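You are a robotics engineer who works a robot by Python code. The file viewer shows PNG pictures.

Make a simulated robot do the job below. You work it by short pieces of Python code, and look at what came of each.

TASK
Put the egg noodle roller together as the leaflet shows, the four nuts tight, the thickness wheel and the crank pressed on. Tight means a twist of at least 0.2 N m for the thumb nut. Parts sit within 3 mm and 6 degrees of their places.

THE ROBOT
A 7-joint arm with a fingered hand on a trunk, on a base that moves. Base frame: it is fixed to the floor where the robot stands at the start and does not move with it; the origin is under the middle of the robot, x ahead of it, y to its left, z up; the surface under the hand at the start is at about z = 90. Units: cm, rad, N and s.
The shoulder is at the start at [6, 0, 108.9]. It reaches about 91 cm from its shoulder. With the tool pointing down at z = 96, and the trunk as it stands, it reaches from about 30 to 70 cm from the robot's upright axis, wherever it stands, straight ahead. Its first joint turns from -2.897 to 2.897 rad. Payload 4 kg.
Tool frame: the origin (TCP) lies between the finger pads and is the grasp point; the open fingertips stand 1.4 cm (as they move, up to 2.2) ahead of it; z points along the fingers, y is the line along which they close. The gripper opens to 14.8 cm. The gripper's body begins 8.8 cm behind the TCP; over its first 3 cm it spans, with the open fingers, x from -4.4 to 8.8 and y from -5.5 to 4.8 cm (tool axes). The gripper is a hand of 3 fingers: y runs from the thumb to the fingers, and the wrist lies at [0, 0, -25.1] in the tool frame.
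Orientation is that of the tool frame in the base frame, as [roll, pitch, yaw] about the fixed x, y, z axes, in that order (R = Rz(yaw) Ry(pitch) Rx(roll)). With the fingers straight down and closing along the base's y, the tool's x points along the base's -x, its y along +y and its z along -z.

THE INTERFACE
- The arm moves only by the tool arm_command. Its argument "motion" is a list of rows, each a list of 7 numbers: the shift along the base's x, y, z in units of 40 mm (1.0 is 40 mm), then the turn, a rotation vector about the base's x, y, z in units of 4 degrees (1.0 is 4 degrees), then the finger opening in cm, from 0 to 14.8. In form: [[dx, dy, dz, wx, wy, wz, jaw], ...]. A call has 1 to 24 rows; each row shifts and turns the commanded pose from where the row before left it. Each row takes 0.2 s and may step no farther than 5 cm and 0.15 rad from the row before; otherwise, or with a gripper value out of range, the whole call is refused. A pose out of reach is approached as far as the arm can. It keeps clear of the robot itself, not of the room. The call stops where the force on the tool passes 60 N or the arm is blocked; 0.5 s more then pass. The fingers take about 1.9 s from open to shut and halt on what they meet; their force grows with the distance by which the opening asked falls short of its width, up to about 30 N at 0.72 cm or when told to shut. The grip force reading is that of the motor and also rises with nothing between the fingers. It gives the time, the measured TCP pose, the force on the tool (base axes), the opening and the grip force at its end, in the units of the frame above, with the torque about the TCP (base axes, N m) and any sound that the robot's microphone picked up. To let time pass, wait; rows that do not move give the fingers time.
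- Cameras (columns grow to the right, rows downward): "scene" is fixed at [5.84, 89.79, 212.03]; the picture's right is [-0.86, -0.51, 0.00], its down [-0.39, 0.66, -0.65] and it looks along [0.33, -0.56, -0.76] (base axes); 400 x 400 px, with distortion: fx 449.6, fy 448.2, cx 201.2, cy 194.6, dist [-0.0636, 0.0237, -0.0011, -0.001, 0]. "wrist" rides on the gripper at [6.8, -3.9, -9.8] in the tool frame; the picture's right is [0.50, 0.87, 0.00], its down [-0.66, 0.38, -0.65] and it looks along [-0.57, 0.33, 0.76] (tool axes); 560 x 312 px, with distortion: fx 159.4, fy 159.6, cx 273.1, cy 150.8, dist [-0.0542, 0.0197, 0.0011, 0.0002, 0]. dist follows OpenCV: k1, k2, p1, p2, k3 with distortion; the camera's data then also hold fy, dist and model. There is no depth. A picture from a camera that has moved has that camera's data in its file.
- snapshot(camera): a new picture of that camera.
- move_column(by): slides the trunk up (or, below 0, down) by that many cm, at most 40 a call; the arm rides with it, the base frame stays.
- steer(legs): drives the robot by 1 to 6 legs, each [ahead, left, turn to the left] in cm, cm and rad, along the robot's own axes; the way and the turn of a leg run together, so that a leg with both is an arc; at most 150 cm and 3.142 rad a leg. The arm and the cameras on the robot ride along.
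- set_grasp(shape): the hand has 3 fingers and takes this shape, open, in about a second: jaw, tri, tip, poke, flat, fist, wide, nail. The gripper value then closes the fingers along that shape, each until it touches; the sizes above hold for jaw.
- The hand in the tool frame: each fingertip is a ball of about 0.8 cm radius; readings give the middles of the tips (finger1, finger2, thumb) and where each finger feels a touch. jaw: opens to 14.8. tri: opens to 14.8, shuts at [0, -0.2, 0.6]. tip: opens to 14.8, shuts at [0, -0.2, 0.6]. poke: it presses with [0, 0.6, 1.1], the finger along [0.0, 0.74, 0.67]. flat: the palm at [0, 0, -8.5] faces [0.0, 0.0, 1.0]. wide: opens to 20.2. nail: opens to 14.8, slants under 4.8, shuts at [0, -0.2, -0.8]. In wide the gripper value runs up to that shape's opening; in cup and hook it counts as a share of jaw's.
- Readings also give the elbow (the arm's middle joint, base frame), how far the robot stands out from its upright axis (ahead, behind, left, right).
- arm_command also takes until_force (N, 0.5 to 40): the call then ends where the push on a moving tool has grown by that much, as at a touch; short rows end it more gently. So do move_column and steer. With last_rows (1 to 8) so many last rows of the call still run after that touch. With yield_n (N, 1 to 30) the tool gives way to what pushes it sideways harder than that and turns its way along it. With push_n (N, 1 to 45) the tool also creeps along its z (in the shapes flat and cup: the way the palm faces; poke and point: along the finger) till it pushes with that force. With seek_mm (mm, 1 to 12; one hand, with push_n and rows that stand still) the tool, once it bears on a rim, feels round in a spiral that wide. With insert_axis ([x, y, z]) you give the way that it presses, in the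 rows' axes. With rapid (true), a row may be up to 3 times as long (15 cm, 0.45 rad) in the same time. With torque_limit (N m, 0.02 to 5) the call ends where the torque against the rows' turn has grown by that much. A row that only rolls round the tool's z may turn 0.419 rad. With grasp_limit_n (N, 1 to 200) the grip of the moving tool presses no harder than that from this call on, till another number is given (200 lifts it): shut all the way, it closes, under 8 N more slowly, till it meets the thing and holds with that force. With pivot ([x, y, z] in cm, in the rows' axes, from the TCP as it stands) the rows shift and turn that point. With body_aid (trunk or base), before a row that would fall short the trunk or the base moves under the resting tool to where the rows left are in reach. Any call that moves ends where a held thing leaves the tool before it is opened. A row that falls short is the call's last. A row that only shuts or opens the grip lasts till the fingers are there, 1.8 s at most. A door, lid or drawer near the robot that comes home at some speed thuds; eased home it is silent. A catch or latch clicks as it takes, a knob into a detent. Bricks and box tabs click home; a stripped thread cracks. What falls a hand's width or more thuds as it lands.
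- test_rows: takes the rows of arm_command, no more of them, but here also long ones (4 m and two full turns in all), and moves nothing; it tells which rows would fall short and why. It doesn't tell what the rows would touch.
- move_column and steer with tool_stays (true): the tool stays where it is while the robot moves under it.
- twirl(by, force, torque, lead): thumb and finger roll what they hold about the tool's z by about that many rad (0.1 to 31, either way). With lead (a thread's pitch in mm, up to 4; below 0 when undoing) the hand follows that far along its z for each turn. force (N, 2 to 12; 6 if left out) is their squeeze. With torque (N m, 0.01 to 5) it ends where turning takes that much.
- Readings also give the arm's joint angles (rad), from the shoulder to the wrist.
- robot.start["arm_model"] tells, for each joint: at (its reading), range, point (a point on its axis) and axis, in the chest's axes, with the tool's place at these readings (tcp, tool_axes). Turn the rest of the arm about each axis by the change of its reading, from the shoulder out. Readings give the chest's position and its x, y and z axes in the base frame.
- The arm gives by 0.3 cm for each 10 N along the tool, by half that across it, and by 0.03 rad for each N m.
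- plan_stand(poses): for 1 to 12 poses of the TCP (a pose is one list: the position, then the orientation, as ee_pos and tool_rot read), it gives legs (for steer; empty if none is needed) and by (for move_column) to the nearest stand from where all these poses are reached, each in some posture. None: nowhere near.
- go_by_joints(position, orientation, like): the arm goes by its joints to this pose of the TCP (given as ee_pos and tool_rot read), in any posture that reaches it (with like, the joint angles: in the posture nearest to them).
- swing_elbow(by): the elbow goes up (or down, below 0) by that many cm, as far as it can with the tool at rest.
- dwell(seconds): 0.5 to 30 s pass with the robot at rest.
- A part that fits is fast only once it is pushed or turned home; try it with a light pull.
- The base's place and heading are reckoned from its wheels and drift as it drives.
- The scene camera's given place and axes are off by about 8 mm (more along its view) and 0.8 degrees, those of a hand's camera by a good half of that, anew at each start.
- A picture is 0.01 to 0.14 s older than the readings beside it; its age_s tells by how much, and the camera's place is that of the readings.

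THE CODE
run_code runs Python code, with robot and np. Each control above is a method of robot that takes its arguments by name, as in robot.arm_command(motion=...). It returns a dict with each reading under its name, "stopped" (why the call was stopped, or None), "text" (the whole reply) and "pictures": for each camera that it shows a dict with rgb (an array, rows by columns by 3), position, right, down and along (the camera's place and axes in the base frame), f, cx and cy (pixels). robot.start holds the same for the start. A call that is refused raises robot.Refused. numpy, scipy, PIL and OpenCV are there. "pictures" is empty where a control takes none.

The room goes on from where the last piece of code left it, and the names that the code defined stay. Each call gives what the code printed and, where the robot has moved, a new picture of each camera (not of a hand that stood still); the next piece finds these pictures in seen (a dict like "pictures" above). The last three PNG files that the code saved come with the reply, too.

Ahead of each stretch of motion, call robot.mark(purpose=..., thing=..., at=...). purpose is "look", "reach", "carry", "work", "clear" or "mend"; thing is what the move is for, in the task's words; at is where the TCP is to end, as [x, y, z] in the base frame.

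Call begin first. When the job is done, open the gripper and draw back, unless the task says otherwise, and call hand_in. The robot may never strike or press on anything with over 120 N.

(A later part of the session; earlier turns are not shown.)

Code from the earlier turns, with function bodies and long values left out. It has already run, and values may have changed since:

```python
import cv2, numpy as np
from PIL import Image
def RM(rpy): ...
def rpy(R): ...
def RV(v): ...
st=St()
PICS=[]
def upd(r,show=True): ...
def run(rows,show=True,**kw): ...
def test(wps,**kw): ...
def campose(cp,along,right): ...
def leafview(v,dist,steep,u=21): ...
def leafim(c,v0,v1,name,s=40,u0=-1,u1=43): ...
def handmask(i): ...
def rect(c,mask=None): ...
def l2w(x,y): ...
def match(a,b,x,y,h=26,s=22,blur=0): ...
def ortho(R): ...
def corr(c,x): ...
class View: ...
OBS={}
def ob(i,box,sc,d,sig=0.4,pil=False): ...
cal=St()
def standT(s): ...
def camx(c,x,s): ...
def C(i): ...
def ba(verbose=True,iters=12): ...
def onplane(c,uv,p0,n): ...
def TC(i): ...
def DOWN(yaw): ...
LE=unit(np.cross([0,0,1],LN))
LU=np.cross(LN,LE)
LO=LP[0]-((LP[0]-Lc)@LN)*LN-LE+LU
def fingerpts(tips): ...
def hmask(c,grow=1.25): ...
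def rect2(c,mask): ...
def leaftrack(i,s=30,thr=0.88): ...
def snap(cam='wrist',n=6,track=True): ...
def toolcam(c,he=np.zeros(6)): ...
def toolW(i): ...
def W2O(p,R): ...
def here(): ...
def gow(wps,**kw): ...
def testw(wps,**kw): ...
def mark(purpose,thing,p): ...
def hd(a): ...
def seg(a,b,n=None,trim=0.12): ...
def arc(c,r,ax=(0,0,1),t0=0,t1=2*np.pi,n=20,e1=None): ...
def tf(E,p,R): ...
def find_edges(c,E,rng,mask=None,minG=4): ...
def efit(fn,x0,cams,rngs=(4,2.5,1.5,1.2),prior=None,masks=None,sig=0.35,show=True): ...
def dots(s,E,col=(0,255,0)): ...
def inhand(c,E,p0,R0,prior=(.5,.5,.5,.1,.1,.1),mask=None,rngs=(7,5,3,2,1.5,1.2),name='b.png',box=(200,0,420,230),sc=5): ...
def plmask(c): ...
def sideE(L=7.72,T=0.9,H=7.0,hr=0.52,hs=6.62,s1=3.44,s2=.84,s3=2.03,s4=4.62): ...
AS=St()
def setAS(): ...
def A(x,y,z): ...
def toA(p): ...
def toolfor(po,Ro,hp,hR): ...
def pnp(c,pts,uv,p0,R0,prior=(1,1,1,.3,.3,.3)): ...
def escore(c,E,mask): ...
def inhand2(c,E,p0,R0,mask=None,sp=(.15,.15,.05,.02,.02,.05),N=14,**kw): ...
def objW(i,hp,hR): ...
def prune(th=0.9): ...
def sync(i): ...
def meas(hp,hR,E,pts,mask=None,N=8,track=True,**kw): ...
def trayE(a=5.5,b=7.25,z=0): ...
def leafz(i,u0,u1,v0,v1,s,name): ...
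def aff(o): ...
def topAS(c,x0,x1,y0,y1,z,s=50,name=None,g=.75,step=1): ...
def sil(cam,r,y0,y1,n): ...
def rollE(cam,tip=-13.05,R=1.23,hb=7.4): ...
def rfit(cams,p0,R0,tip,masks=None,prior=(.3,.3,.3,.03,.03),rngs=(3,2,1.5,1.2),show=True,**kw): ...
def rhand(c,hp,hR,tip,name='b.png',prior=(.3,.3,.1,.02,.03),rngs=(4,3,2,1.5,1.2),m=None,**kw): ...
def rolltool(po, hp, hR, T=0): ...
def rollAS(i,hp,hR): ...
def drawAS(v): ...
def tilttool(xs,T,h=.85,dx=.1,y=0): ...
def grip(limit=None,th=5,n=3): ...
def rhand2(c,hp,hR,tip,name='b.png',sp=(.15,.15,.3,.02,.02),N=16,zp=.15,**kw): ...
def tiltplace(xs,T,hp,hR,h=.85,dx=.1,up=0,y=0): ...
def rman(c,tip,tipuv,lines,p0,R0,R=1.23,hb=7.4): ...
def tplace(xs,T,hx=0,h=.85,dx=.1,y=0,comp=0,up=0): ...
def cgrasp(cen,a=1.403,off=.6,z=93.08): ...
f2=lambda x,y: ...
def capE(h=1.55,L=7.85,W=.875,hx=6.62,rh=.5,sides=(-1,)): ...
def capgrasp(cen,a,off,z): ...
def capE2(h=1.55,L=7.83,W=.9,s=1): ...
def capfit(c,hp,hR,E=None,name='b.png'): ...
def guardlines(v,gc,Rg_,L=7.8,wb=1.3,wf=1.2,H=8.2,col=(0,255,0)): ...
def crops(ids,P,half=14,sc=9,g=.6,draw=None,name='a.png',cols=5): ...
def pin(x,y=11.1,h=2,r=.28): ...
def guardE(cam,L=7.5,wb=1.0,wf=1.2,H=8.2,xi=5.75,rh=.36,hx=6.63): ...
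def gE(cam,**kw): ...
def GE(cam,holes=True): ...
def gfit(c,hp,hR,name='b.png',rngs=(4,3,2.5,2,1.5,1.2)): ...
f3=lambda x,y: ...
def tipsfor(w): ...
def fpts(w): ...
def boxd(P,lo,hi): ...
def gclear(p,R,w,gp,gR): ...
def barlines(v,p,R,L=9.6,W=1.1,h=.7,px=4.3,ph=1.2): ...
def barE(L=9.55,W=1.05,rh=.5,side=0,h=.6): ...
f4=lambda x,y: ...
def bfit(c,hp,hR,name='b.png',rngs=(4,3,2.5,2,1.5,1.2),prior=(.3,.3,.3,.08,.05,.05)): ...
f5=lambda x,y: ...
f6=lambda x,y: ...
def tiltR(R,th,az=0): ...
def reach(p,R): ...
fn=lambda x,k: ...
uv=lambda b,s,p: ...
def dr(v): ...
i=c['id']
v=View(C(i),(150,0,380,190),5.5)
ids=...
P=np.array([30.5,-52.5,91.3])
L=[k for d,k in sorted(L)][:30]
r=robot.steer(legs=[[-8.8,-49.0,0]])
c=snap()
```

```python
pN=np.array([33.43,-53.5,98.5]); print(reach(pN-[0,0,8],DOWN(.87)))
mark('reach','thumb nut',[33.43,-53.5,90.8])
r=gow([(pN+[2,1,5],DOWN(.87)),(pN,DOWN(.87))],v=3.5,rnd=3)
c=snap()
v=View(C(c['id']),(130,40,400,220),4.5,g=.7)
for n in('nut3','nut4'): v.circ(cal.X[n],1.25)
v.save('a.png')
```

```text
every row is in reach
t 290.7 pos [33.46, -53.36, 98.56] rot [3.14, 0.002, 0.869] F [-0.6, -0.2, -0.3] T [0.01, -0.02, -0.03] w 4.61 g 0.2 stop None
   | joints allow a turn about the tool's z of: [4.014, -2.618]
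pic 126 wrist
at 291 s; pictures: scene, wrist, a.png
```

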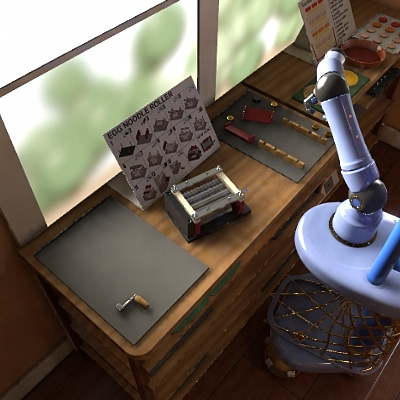

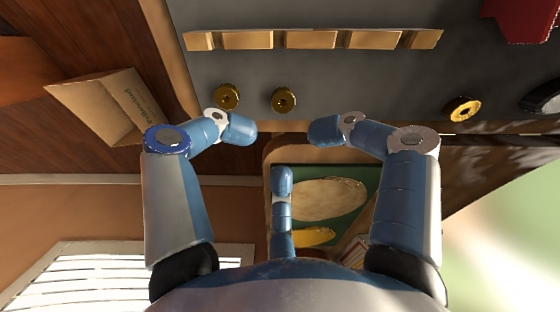

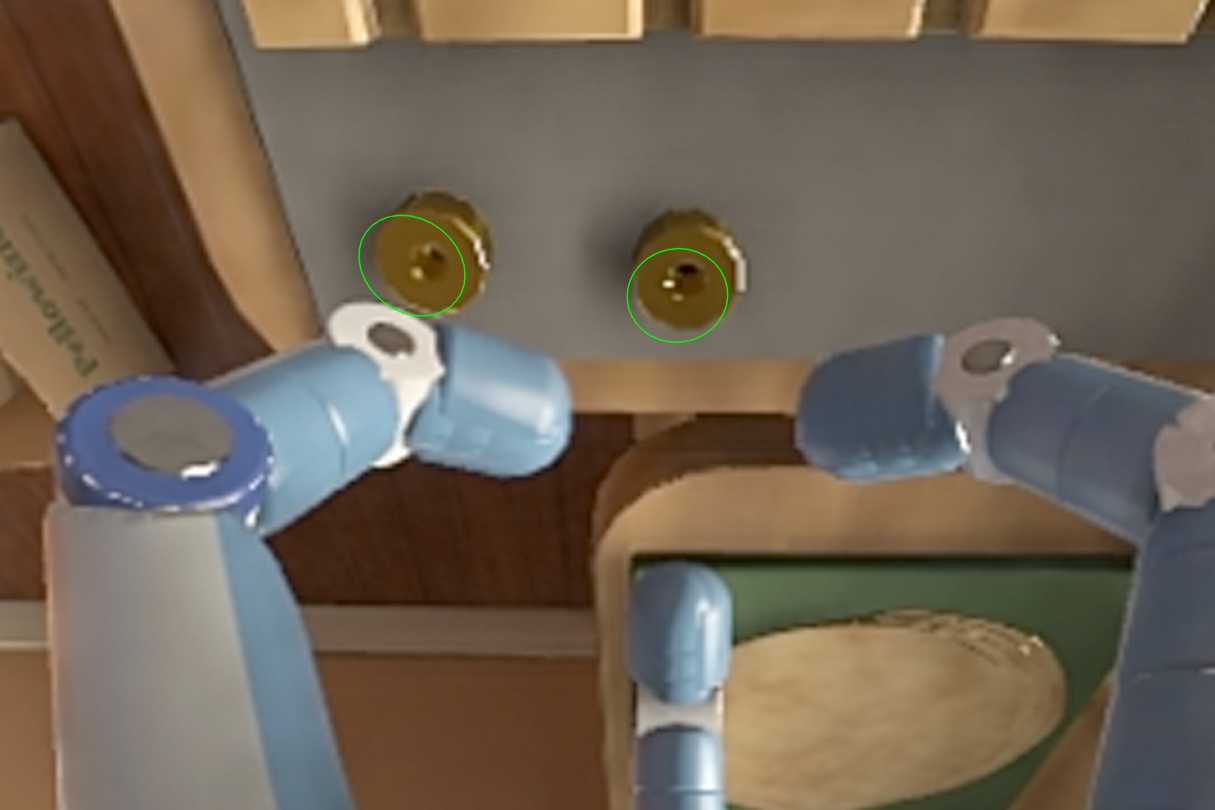

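```python
i=c['id']
ims=[View(C(i),b,12,g=.6).im for b in[(208,78,248,118),(264,82,304,122),(442,90,482,130)]]
ims2=[View(C(125),b,12,g=.6).im for b in[(408,0,448,40)]]+[View(C(i),(520,80,560,120),12,g=.5).im,np.zeros_like(ims[0])]
Image.fromarray(np.vstack([np.hstack(ims),np.hstack(ims2)])).save('a.png')
print({n:list(OBS[n]) for n in('nut1','nut2','nut3','nut4','wheel')})
```

```text
{'nut1': [0, 2, 15, 7], 'nut2': [0, 1, 36, 46], 'nut3': [0, 1, 46], 'nut4': [46, 0], 'wheel': [0, 1, 36, 15]}
at 291 s; pictures: a.png
```

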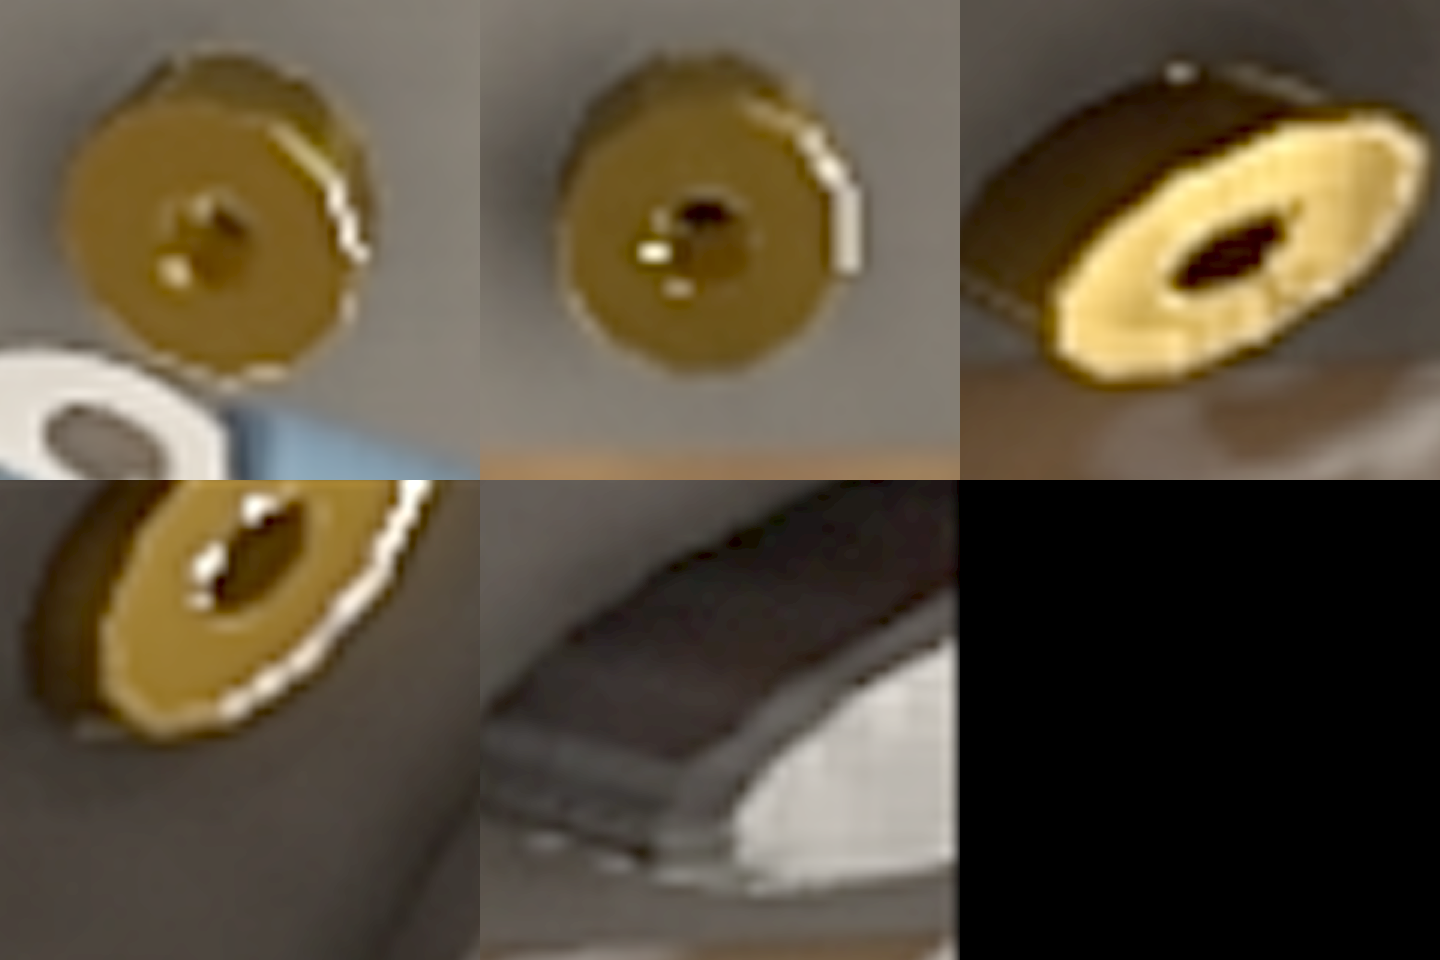

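```python
ob(i,(208,78),12,{'nut4':(210,242)}); ob(i,(264,82),12,{'nut3':(708-480,240)}); ob(i,(442,90),12,{'nut2':(1238-960,250)}); ob(125,(408,0),12,{'nut1':(262,558-480)})
ba(['nut1','nut2','nut3','nut4'],iters=7); setAS()
```

```text
he [-0.5391  0.1153 -0.1817 -0.0043 -0.0062 -0.0068] sd [0.0158 0.0305 0.0316 0.0004 0.0005 0.0005]
sc [ 0.0641  0.3783  0.0313 -0.0009  0.0154 -0.0003] chi 366.7 1878 prior 142.1 tips [ 2.2  1.1 -2.6  0.3 -1.5 -1.4 -0.7 -0.4 -1.3  1.4 -1.  -1.7]
{1: array([-0.3361, -0.06  ,  0.0017]), 2: array([-0.3458, -0.1386,  0.0043]), 3: array([-0.4155, -0.0499,  0.0042]), 4: array([-0.14  , -0.434 , -0.0059])}
nut1 [ 65.56 -40.28  92.01] [0.09 0.13 0.13] 0:0.2,0.2 2:0.4,-0.5 15:0.4,0.6 7:-0.2,0.1 125:0.0,0.0
nut2 [ 53.84 -57.92  91.96] [0.16 0.15 0.15] 0:-0.1,0.3 1:-0.3,-0.1 36:0.1,0.1 46:0.4,0.2 126:-0.2,-0.3
nut3 [ 33.34 -53.34  92.08] [0.07 0.13 0.14] 0:0.7,0.1 1:0.3,-0.1 46:-0.1,0.1 126:0.2,0.1
nut4 [ 27.35 -51.74  92.14] [0.07 0.16 0.15] 46:-0.1,0.1 0:0.2,0.3 126:0.1,-0.1
AS [50.452  5.665 91.679] -0.4936 hx 6.626 hy 8.518 top 102.22
at 291 s; pictures: none, as the robot has not moved
```

```python
def nutE(c_,p,R=np.eye(3),r=1.33,h=1.3):
    d=R.T@(c_['position']-p); a=np.arctan2(d[1],d[0])
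    return tf(np.r_[arc((0,0,0),r-.03,n=36),arc((0,0,-h+.03),r-.02,t0=a-1.1,t1=a+1.1,n=14)],p,R)
for n in('nut3','nut4'):
    p=cal.X[n].copy(); p[2]=92.05
    fn=lambda x,k:nutE(C(i),p+[x[0],x[1],0],r=x[2],h=x[3])
    x=efit(fn,[0,0,1.33,1.3],[C(i)],masks=[None],rngs=(2,1.5,1.2),prior=(.3,.3,.2,.3)); print(n,p+[x[0],x[1],0])
    if n=='nut3': View(C(i),(264,82,304,122),20,g=.6).dots(fn(x,0)).save('a.png'); pn3=p+[x[0],x[1],0]
    else: pn4=p+[x[0],x[1],0]
print(toolW(i))
```

```text
fit [-0.1045 -0.0172  1.2996  1.3326] sd [0.01  0.012 0.008 0.058] n 50 med px 0.23
nut3 [ 33.23742252 -53.35346922  92.05      ]
fit [-0.0698 -0.0349  1.2951  1.2359] sd [0.011 0.01  0.007 0.048] n 49 med px 0.18
nut4 [ 27.2758283  -51.77368846  92.05      ]
(array([ 32.82353137, -53.84008746,  98.48332597]), array([[ 0.649773  ,  0.76012802,  0.00066259],
       [ 0.76012805, -0.64977182, -0.00138968],
       [-0.0006258 ,  0.00140663, -0.99999881]]))
at 291 s; pictures: a.png
```

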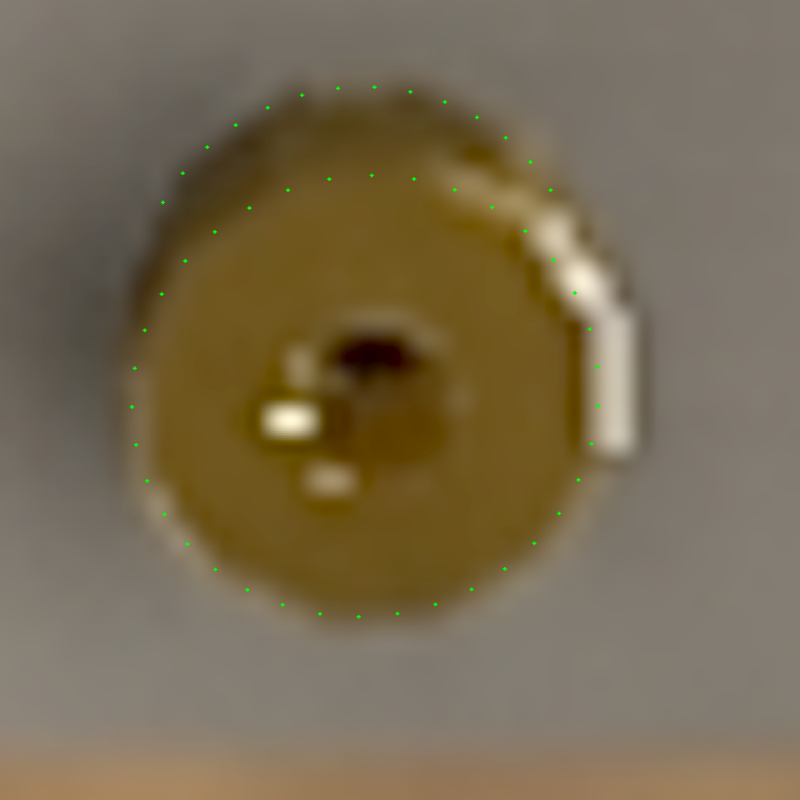

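```python
sync(i)
def picknut(p,yaw,name='thumb nut',zmat=90.72,lim=6,pre=True):
    R=DOWN(yaw); mark('reach',name,[p[0],p[1],zmat])
    if pre: gow([(np.array([p[0],p[1],zmat+2.5]),R),(np.array([p[0],p[1],zmat+.7]),R)],v=2.0,rnd=1)
    r=gow([(np.array([p[0],p[1],zmat-.35]),R)],v=.25,ease=False,until_force=3.5)
    return r
r=picknut([33.3,-53.35],.87); print(r['fingertips'])
c=snap()
View(C(c['id']),(220,80,350,200),8,g=.7).dots(nutE(C(c['id']),np.array([33.3,-53.35,92.05]),r=1.35)).save('a.png')
```

```text
t 292.1 pos [33.76, -53.14, 91.33] rot [-3.141, 0.002, 0.876] F [0.6, -0.9, 0.9] T [0.01, -0.02, 0.0] w 4.61 g 0.2 stop None
   | joints allow a turn about the tool's z of: [4.014, -3.491]
t 293.7 pos [33.81, -52.78, 90.58] rot [3.141, 0.004, 0.878] F [0.6, -0.5, 0.7] T [0.03, 0.02, 0.01] w 4.07 g 4.8 stop stopped in row 4: the force on the tool changed by as much as was asked; the commanded pose now lies on the row's line, as far along as the tool got
   | joints allow a turn about the tool's z of: [4.014, -3.491]
   | stopped in row 4: the force on the tool changed by as much as was asked; the commanded pose now lies on the row's line, as far along as the tool got
[[2.12, 1.2, -0.99], [-2.06, 1.26, -1.0], [-0.04, -2.85, -0.94]]
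pic 127 wrist
at 294 s; pictures: scene, wrist, a.png
```

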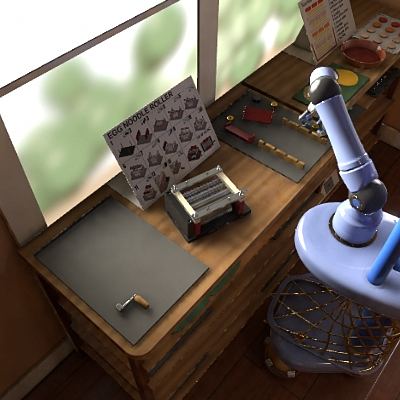

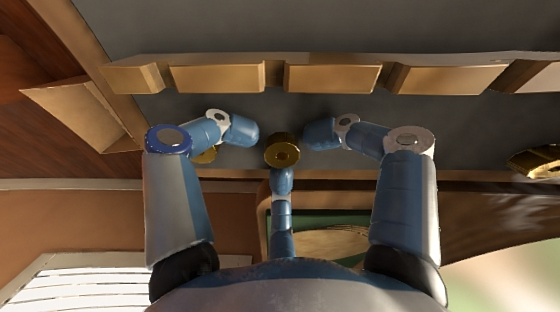

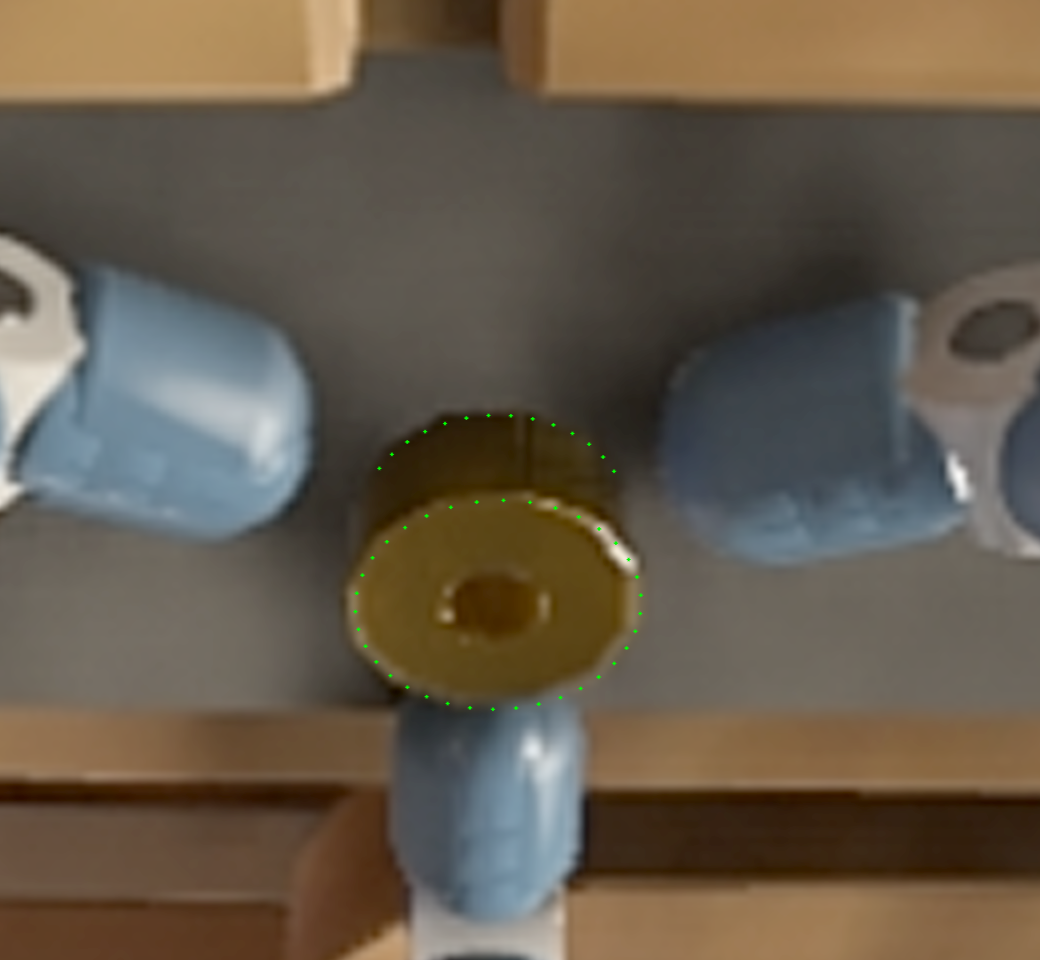

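```python
pt,Rt=toolW(c['id']); print(Rt.T@(np.array([33.27,-53.35,92.05])-pt))
def shut(lim=6,push=2,n=4):
    for k in range(n):
        r=run([[0]*6+[0]]*3,push_n=push,grasp_limit_n=lim); print(r['fingertips'])
        if r['gripper_force']>lim*.8 and 'touch' in r['text']: break
    return r
r=shut()
mark('carry','thumb nut',pt+[0,0,4])
r=run([[0,0,.1,0,0,0,0],[0,0,.2,0,0,0,0],[0,0,.3,0,0,0,0],[0,0,.4,0,0,0,0]]); print(r['fingertips'])
def nfit(c,hp=(0,0,-1.35),hR=None,name='b.png'):
    hR=RM([np.pi,0,0]) if hR is None else hR; hp=np.array(hp,float); tc=TC(c)
    fn=lambda x,k:nutE(tc,hp+x[:3],RV([x[3],x[4],0])@hR,r=1.35)
    x=efit(fn,np.zeros(5),[tc],prior=(.2,.2,.15,.06,.06),rngs=(3,2,1.5,1.2))
    hp2,hR2=hp+x[:3],RV([x[3],x[4],0])@hR; print('inhand',hp2.round(3),rpy(hR2).round(3))
    if name: View(tc,(235,100,335,200),9,g=.6).dots(fn(x,0)).save(name)
    return hp2,hR2
c=snap(); hp,hR=nfit(c)
```

```text
[-0.12050229  0.10841943 -1.42748473]
t 295.3 pos [33.81, -52.78, 90.53] rot [3.141, 0.002, 0.878] F [0.2, 0.7, 3.7] T [0.03, -0.02, 0.0] w 2.46 g 6.0 stop None
   | mean force: [-0.17, 0.03, 0.27]
   | touch: [[1.3, 0.68, -0.78], [-1.05, 0.63, -0.83], [-0.02, -1.53, -0.65]]
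   | joints allow a turn about the tool's z of: [4.014, -3.491]
[[1.61, 0.88, -0.92], [-1.64, 0.86, -0.87], [-0.04, -1.98, -0.89]]
t 296.6 pos [33.86, -52.91, 94.62] rot [3.141, 0.004, 0.878] F [-0.2, -0.3, -0.4] T [0.01, 0.01, 0.03] w 2.41 g 6.4 stop None
   | touch: [[1.13, 0.73, -0.89], [-1.17, 0.64, -0.84], [-0.03, -1.35, -0.91]]
   | joints allow a turn about the tool's z of: [4.014, -3.491]
[[1.61, 0.88, -0.92], [-1.64, 0.86, -0.87], [-0.04, -1.98, -0.89]]
pic 128 wrist
fit [ 0.098  -0.0713 -0.1304  0.0029 -0.0502] sd [0.023 0.017 0.036 0.014 0.01 ] n 49 med px 0.25
inhand [ 0.098 -0.071 -1.48 ] [-3.139 -0.05  -0.   ]
at 297 s; pictures: scene, wrist, b.png
```

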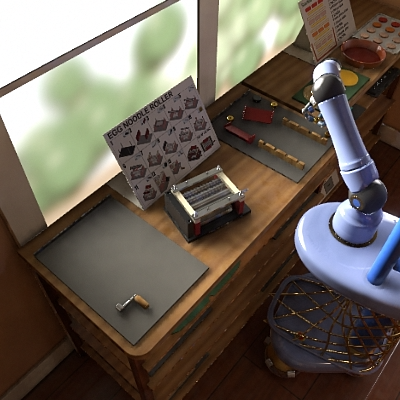

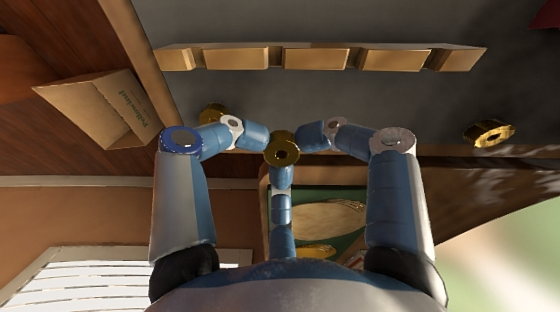

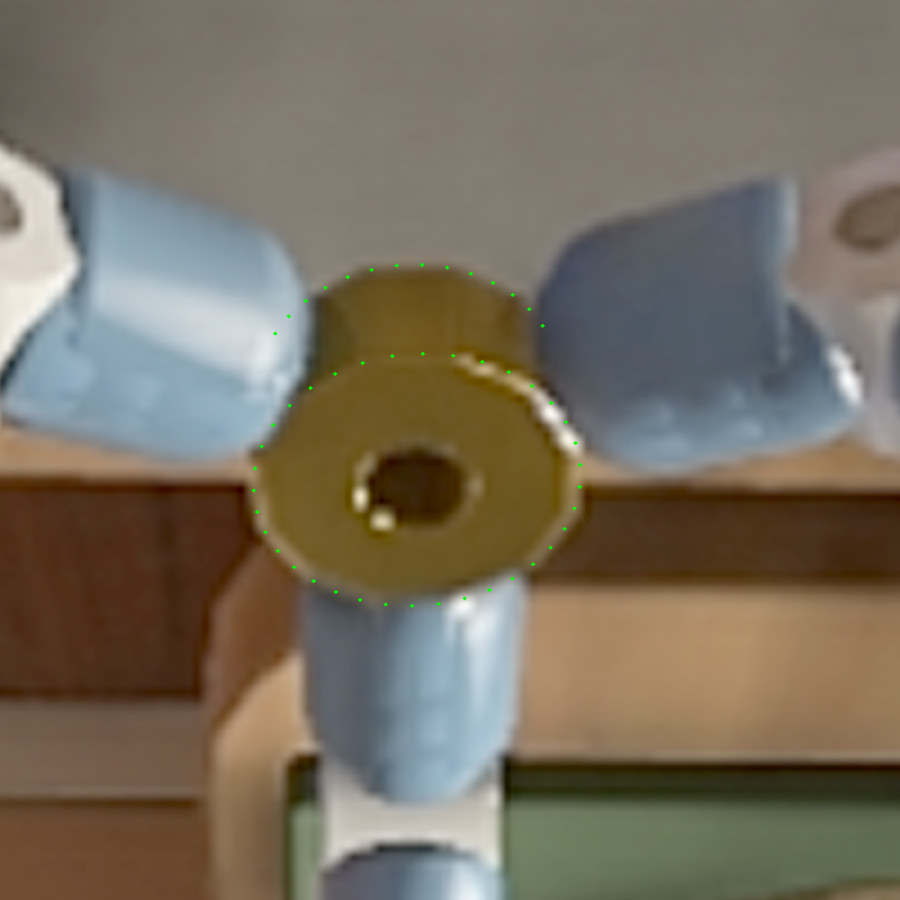

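```python
sync(c['id']); p0,R0=here()
S=cal.X['BL_t'].copy(); RT=DOWN(2.9); hp=np.array([.03,-.05,-1.4]); hR=RM([np.pi,0,0])
pT=S+[0,0,1.3+1.6]-RT@hp; print(pT)
wps=[(p0+[1,2,7],R0),(np.array([48,-18,109]),DOWN(2.2)),(pT+[0,0,3],RT),(pT,RT)]
testw(wps)
mark('carry','thumb nut',pT)
r=gow(wps,v=4,rnd=4)
c=snap(); i=c['id']; hp_,hR_=nfit(c); leaftrack(i)
dr(View(C(i),(170,40,400,220),5)).save('a.png')
```

```text
[ 60.36336268  10.06788721 103.71994756]
every row is in reach
fingertips at the last pose, as now bent (base frame): [[59.1, 11.8, 104.7], [62.3, 11.1, 104.7], [60.0, 8.6, 104.7]]
t 301.8 pos [60.36, 10.67, 103.86] rot [3.139, -0.004, 2.901] F [-0.7, 0.2, 0.0] T [-0.03, -0.01, 0.02] w 2.32 g 6.6 stop None
   | touch: [[1.07, 0.58, -0.9], [-1.16, 0.45, -0.86], [-0.04, -1.38, -0.91]]
   | joints allow a turn about the tool's z of: [4.363, -2.094]
pic 129 wrist
fit [ 0.0486 -0.064  -0.0698 -0.0802  0.0516] sd [0.027 0.019 0.041 0.013 0.01 ] n 49 med px 0.43
inhand [ 0.049 -0.064 -1.42 ] [ 3.061  0.052 -0.002]
leaf 129 32 [ 0.08 -0.3 ]
at 302 s; pictures: scene, wrist, b.png, a.png
```

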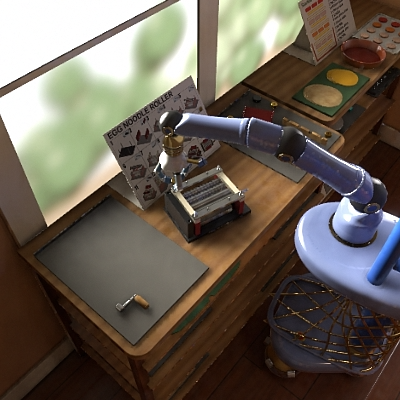

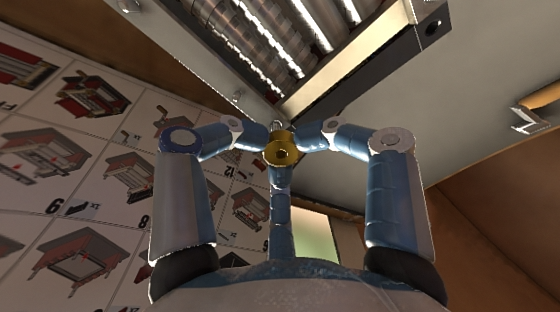

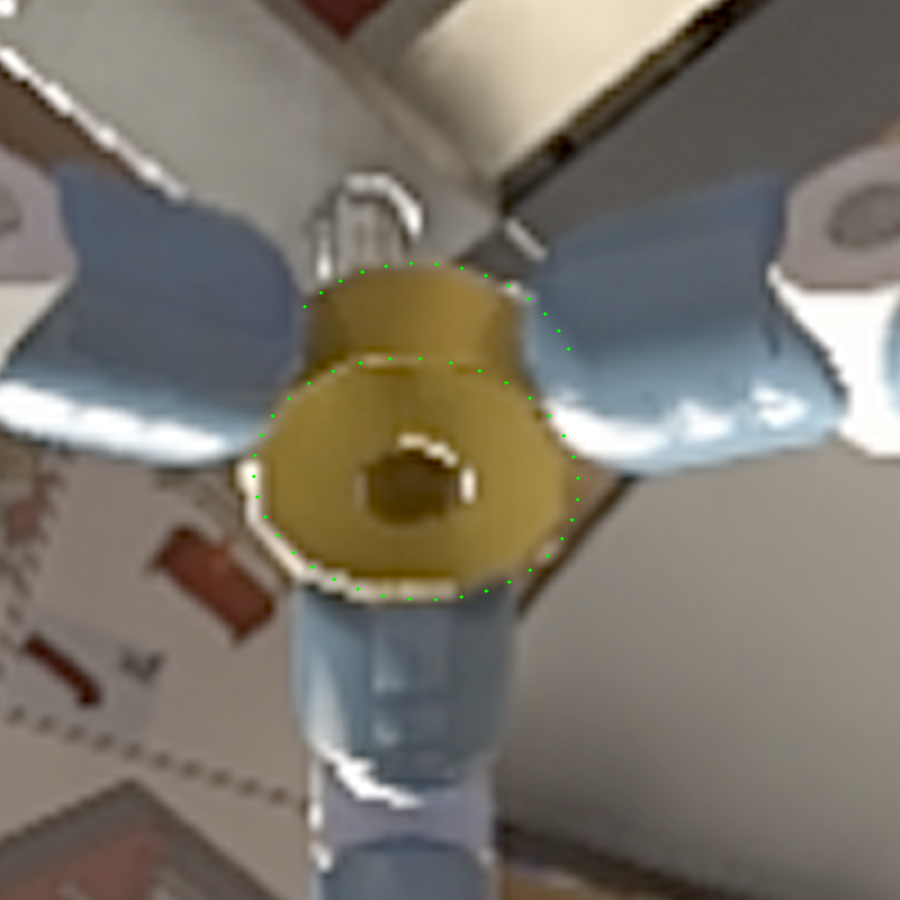

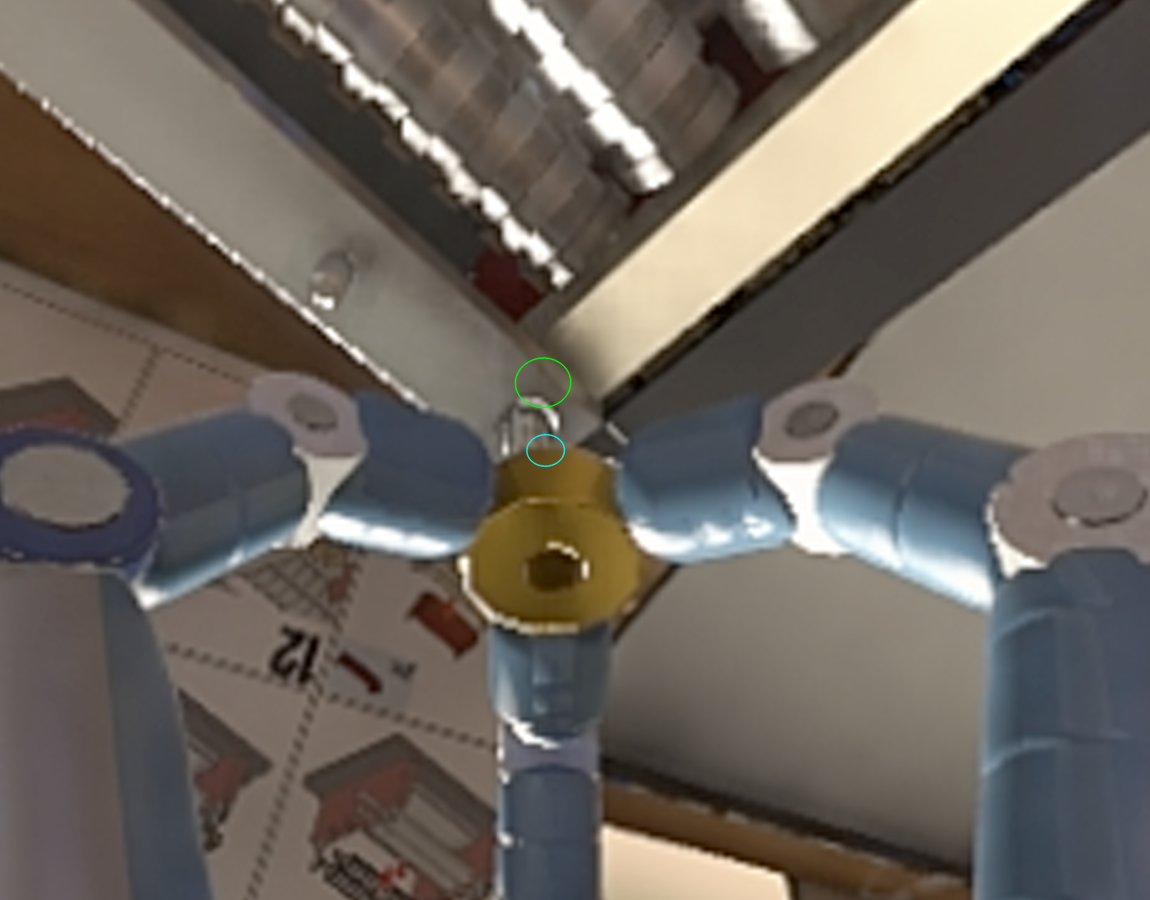

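```python
ba(False,iters=6); prune(); setAS(); print(cal.dp[i])
def dr(v):
    for s in(-1,1):
        for t in(-1,1):
            v.circ(A(t*AS.hx,s*AS.hy,10.55),.33,col=(0,255,255)); v.circ(A(t*AS.hx,s*AS.hy,9.0),.55,col=(0,255,0))
            v.circ(A(t*AS.hx,s*3.9,9.95),.25,col=(255,0,255))
        v.line([A(s*AS.hx+a,b,9.0) for a,b in[(-1.08,-9.52),(1.08,-9.52),(1.08,9.52),(-1.08,9.52)]],(255,255,0),True)
    return v
dr(View(C(i),(215,75,315,165),11,g=.7)).save('a.png')
dr(View(C(i),(100,0,460,170),3.5,g=.7)).save('b.png')
po,Ro=objW(i,hp,hR); print(toA(po))
```

```text
he [-0.5361  0.1133 -0.1836 -0.0043 -0.0062 -0.0064] sd [0.0154 0.0298 0.0316 0.0004 0.0005 0.0005]
sc [ 0.0411  0.3559  0.0155 -0.0011  0.0155 -0.0001] chi 375.5 1942 prior 150.4 tips [ 2.2  1.1 -2.6  0.3 -1.5 -1.4 -0.7 -0.3 -1.3  1.4 -1.  -1.7]
{1: array([-0.3329, -0.0561,  0.0017]), 2: array([-0.3537, -0.1324,  0.0043]), 3: array([-0.4162, -0.045 ,  0.0043]), 4: array([-0.5954, -0.3736,  0.0022])}
pruned 0
AS [50.452  5.674 91.685] -0.4938 hx 6.626 hy 8.518 top 102.22
[ 0.00876762 -0.0638743   0.03533891  0.00111514  0.00035165  0.00096805]
[ 6.04650952  8.48053112 13.57661818]
at 302 s; pictures: a.png, b.png
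```

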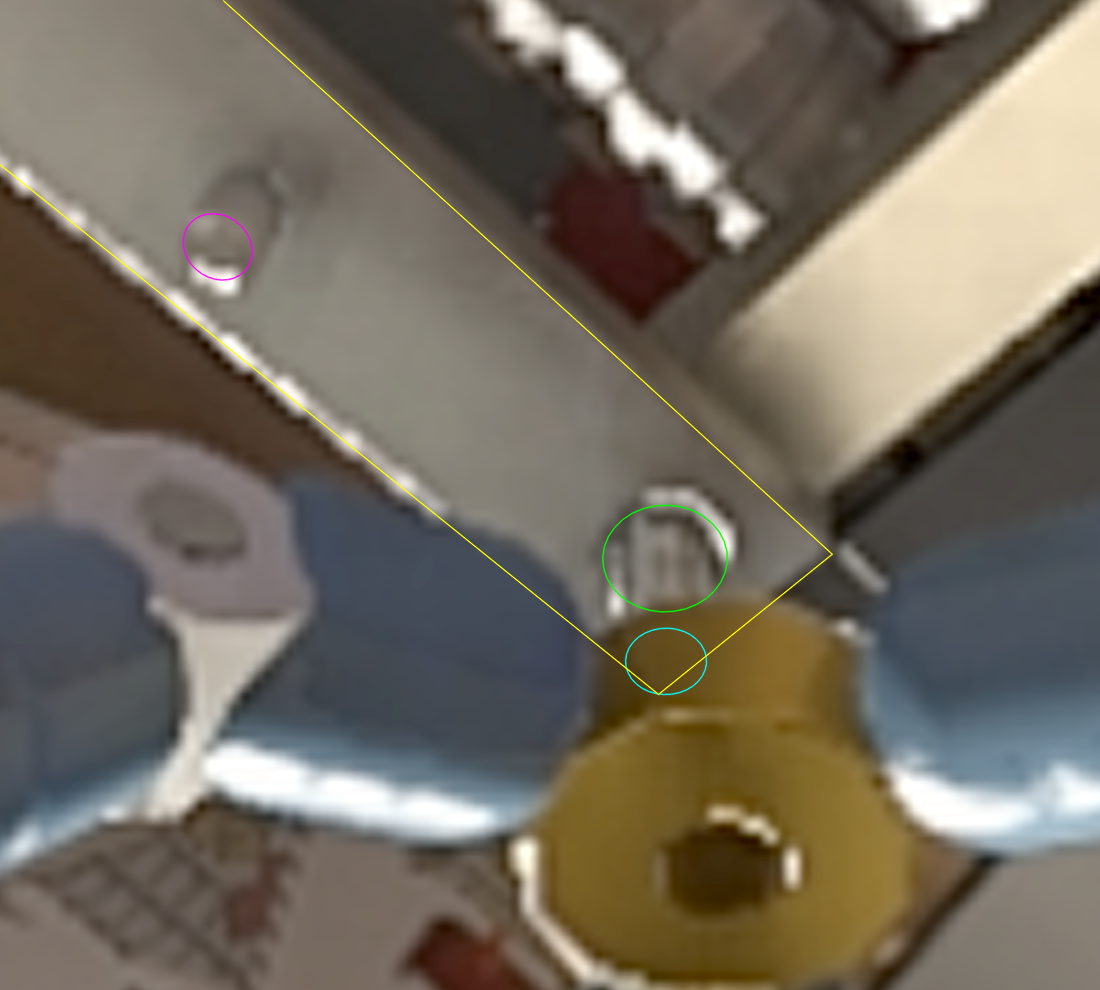

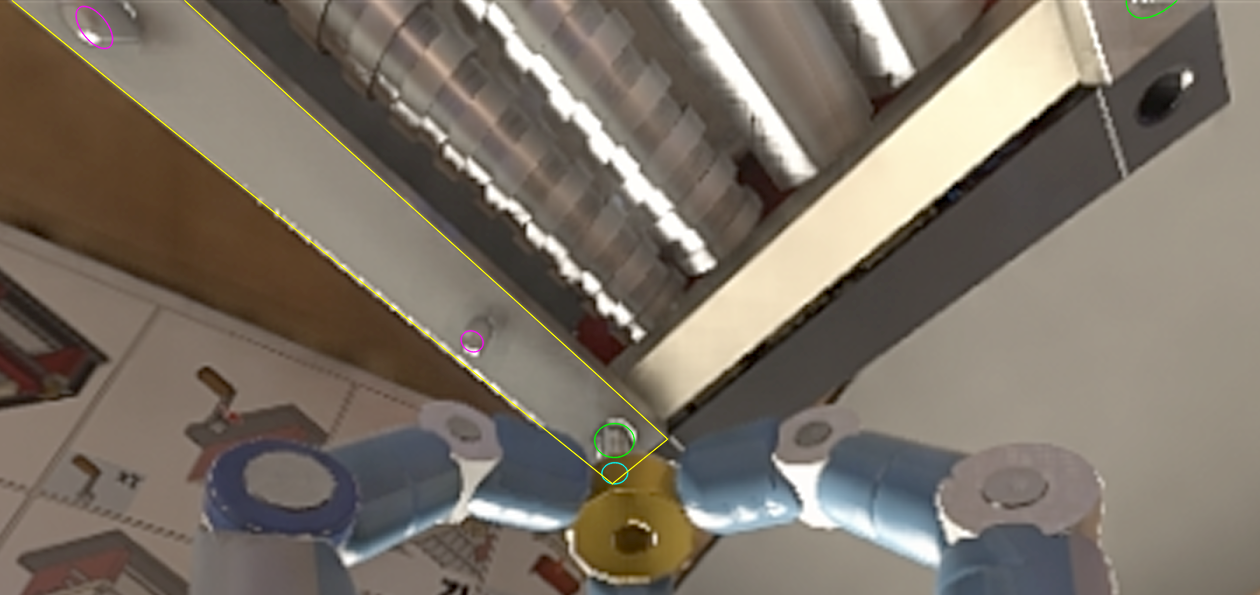

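```python
sync(i)
S=cal.X['BL_t'].copy()
pT=S+[0,0,1.3+.45]-RT@hp
mark('carry','thumb nut',pT)
r=gow([(pT,RT)],v=.6,ease=False,hold=1)
def loc(show=True):
    global c,i
    c=snap(); i=c['id']; leaftrack(i)
    import io,contextlib
    with contextlib.redirect_stdout(io.StringIO()): ba(False,iters=5); setAS()
    if show: print('dp',cal.dp.get(i,np.zeros(6)).round(3),'stand',cal.stand[cal.cur].round(3),'tool',toA(toolW(i)[0]).round(2))
    return i
loc(); po,Ro=objW(i,hp,hR); print(toA(po))
dr(View(C(i),(215,85,335,185),9,g=.7)).save('a.png')
```

```text
t 302.8 pos [61.0, 10.38, 102.59] rot [3.139, -0.005, 2.901] F [-0.1, -0.5, -0.7] T [-0.03, 0.01, 0.02] w 2.32 g 5.4 stop None
   | touch: [[1.08, 0.61, -0.85], [-1.08, 0.44, -0.91], [0.1, -1.39, -0.86]]
   | joints allow a turn about the tool's z of: [4.363, -2.094]
pic 130 wrist
leaf 130 28 [0.1  0.12]
dp [ 0.02   0.015 -0.048  0.    -0.001 -0.   ] stand [-0.623 -0.362  0.002] tool [ 6.75  8.57 10.9 ]
[ 6.7333293   8.51753808 12.30313743]
at 303 s; pictures: scene, wrist, a.png
```

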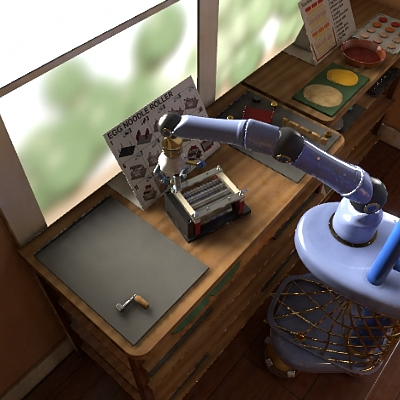

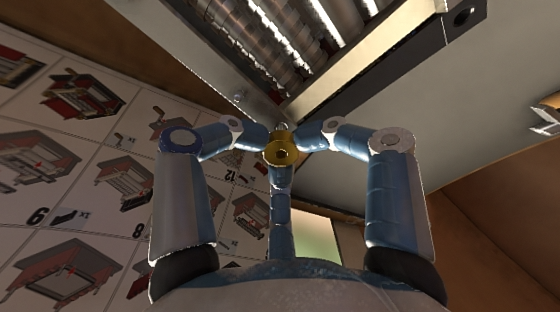

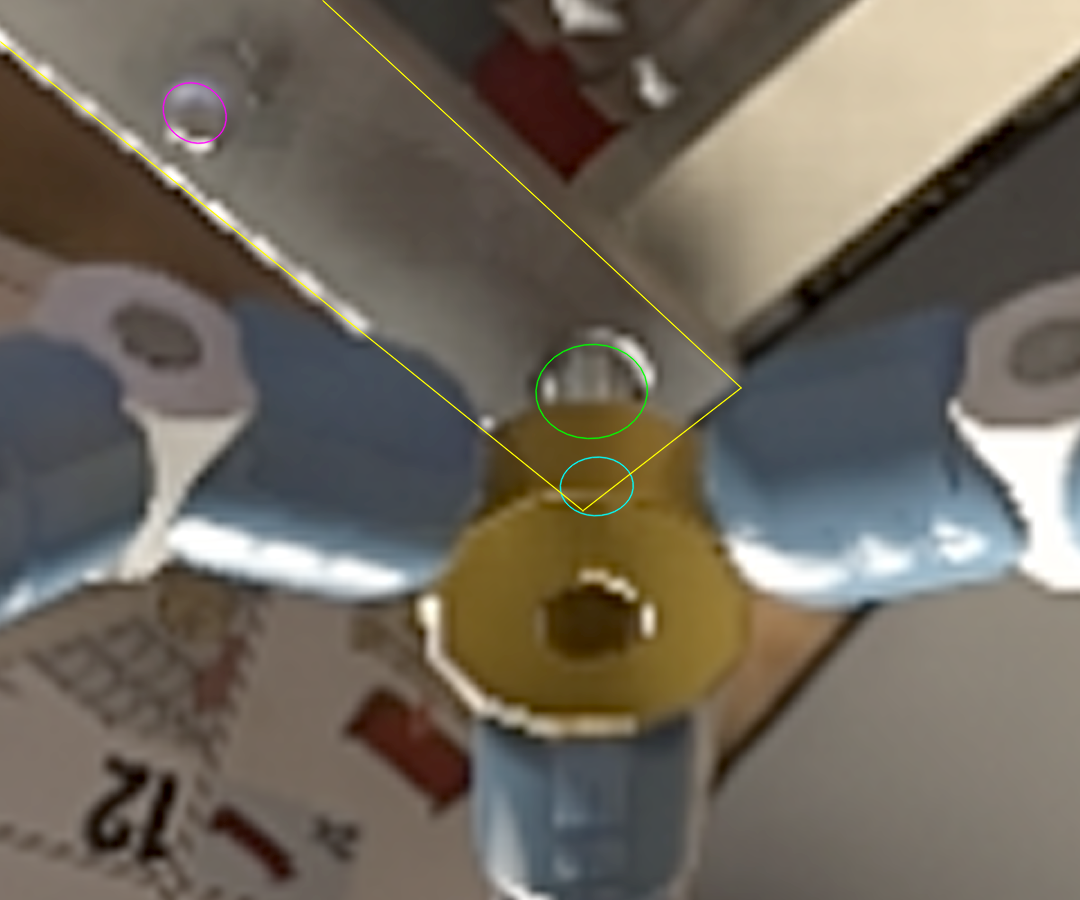

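```python
sync(i)
pT=S+[0,0,1.3-.9]-RT@hp
mark('carry','thumb nut',pT)
r=gow([(pT,RT)],v=.15,ease=False,until_force=3.5); print(r['fingertips'])
loc(); hp_,hR_=nfit(c); po,Ro=objW(i,hp_,hR_); print(toA(po))
```

```text
t 305.6 pos [61.0, 10.29, 101.2] rot [3.139, -0.005, 2.901] F [1.0, 0.1, -1.0] T [0.04, -0.01, 0.01] w 2.32 g 5.6 stop stopped in row 10: the force on the tool changed by as much as was asked; the commanded pose now lies on the row's line, as far along as the tool got
   | touch: [[1.06, 0.55, -0.87], [-1.12, 0.45, -0.96], [-0.04, -1.44, -0.91]]
   | joints allow a turn about the tool's z of: [4.363, -2.094]
   | stopped in row 10: the force on the tool changed by as much as was asked; the commanded pose now lies on the row's line, as far along as the tool got
[[1.61, 0.88, -0.92], [-1.55, 0.93, -0.96], [-0.04, -1.98, -0.89]]
pic 131 wrist
leaf 131 23 [0.08 0.2 ]
dp [-0.071  0.036 -0.003 -0.    -0.    -0.   ] stand [-0.596 -0.391  0.002] tool [6.6  8.57 9.4 ]
fit [ 0.0431 -0.1343 -0.0967  0.0133 -0.0266] sd [0.024 0.017 0.035 0.012 0.011] n 50 med px 0.26
inhand [ 0.043 -0.134 -1.447] [-3.128 -0.027 -0.   ]
[ 6.59773225  8.42579946 10.84951668]
at 306 s; pictures: scene, wrist, b.png
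```

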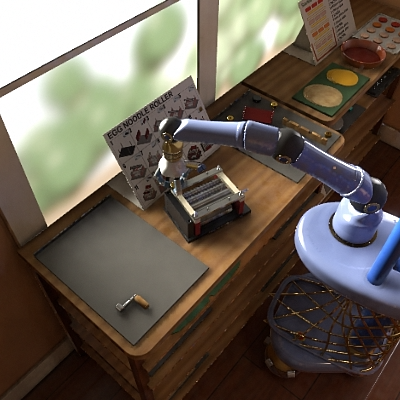

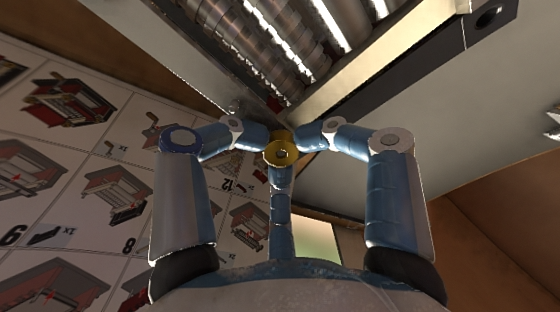

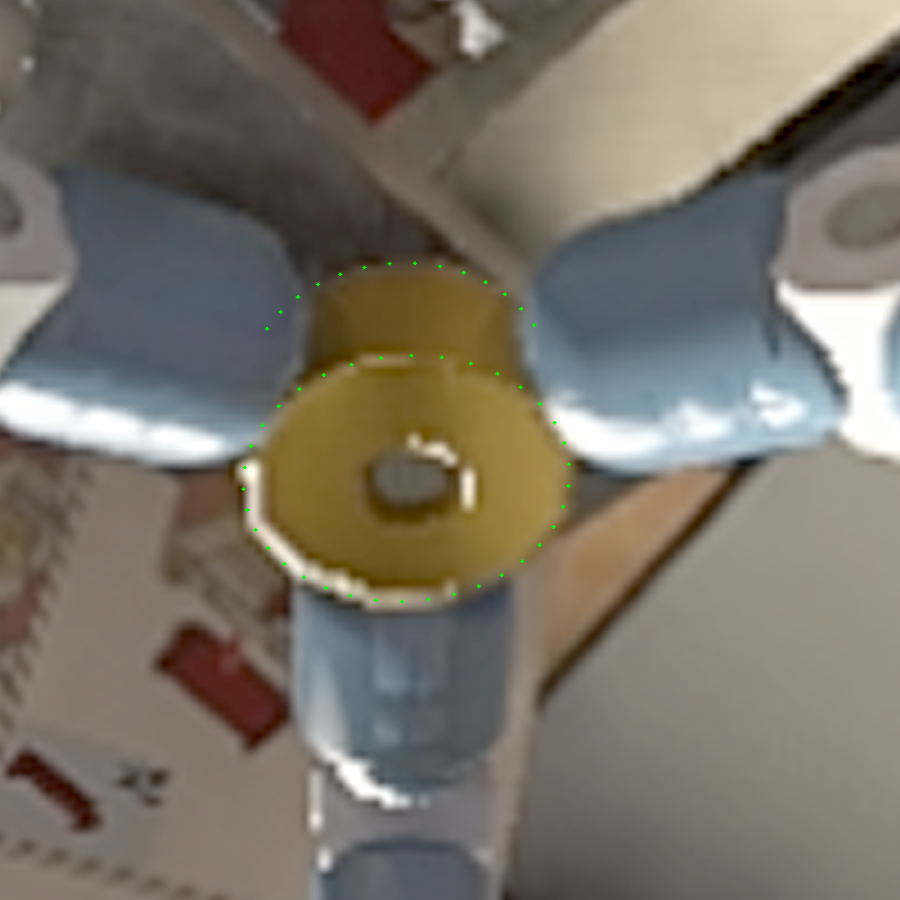

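```python
def wturn(ang,step=.35,jaw=0,**kw):
    n=int(np.ceil(abs(ang)/step)); z=st.R[:,2]*ang/n/np.radians(4)
    return run([[0,0,0,*map(float,z),jaw]]*n,**kw)
mark('work','thumb nut',here()[0])
r=wturn(4.1,push_n=3,torque_limit=0.15); print(r['fingertips'])
loc(); hp_,hR_=nfit(c); po,Ro=objW(i,hp_,hR_); print(toA(po))
```

```text
t 308.5 pos [60.9, 10.36, 100.95] rot [-3.136, 0.009, -1.21] F [-2.8, -0.7, 2.7] T [-0.01, -0.01, 0.06] w 2.33 g 6.3 stop None
   | touch: [[1.11, 0.58, -0.94], [-1.05, 0.63, -0.92], [0.19, -1.35, -0.86]]
   | joints allow a turn about the tool's z of: [0.175, -6.283]
[[1.78, 0.88, -0.88], [-1.55, 0.93, -0.96], [-0.04, -1.98, -0.89]]
pic 132 wrist
leaf 132 5 [-0.25  0.84]
dp [-0.044 -0.019 -0.024  0.    -0.    -0.   ] stand [-0.566 -0.374  0.001] tool [6.54 8.51 9.22]
fit [ 0.1087 -0.0509 -0.1716  0.0154 -0.0107] sd [0.026 0.017 0.037 0.012 0.011] n 49 med px 0.21
inhand [ 0.109 -0.051 -1.522] [-3.126 -0.011 -0.   ]
[ 6.6574746   8.45930719 10.74329649]
at 309 s; pictures: scene, wrist, b.png
```

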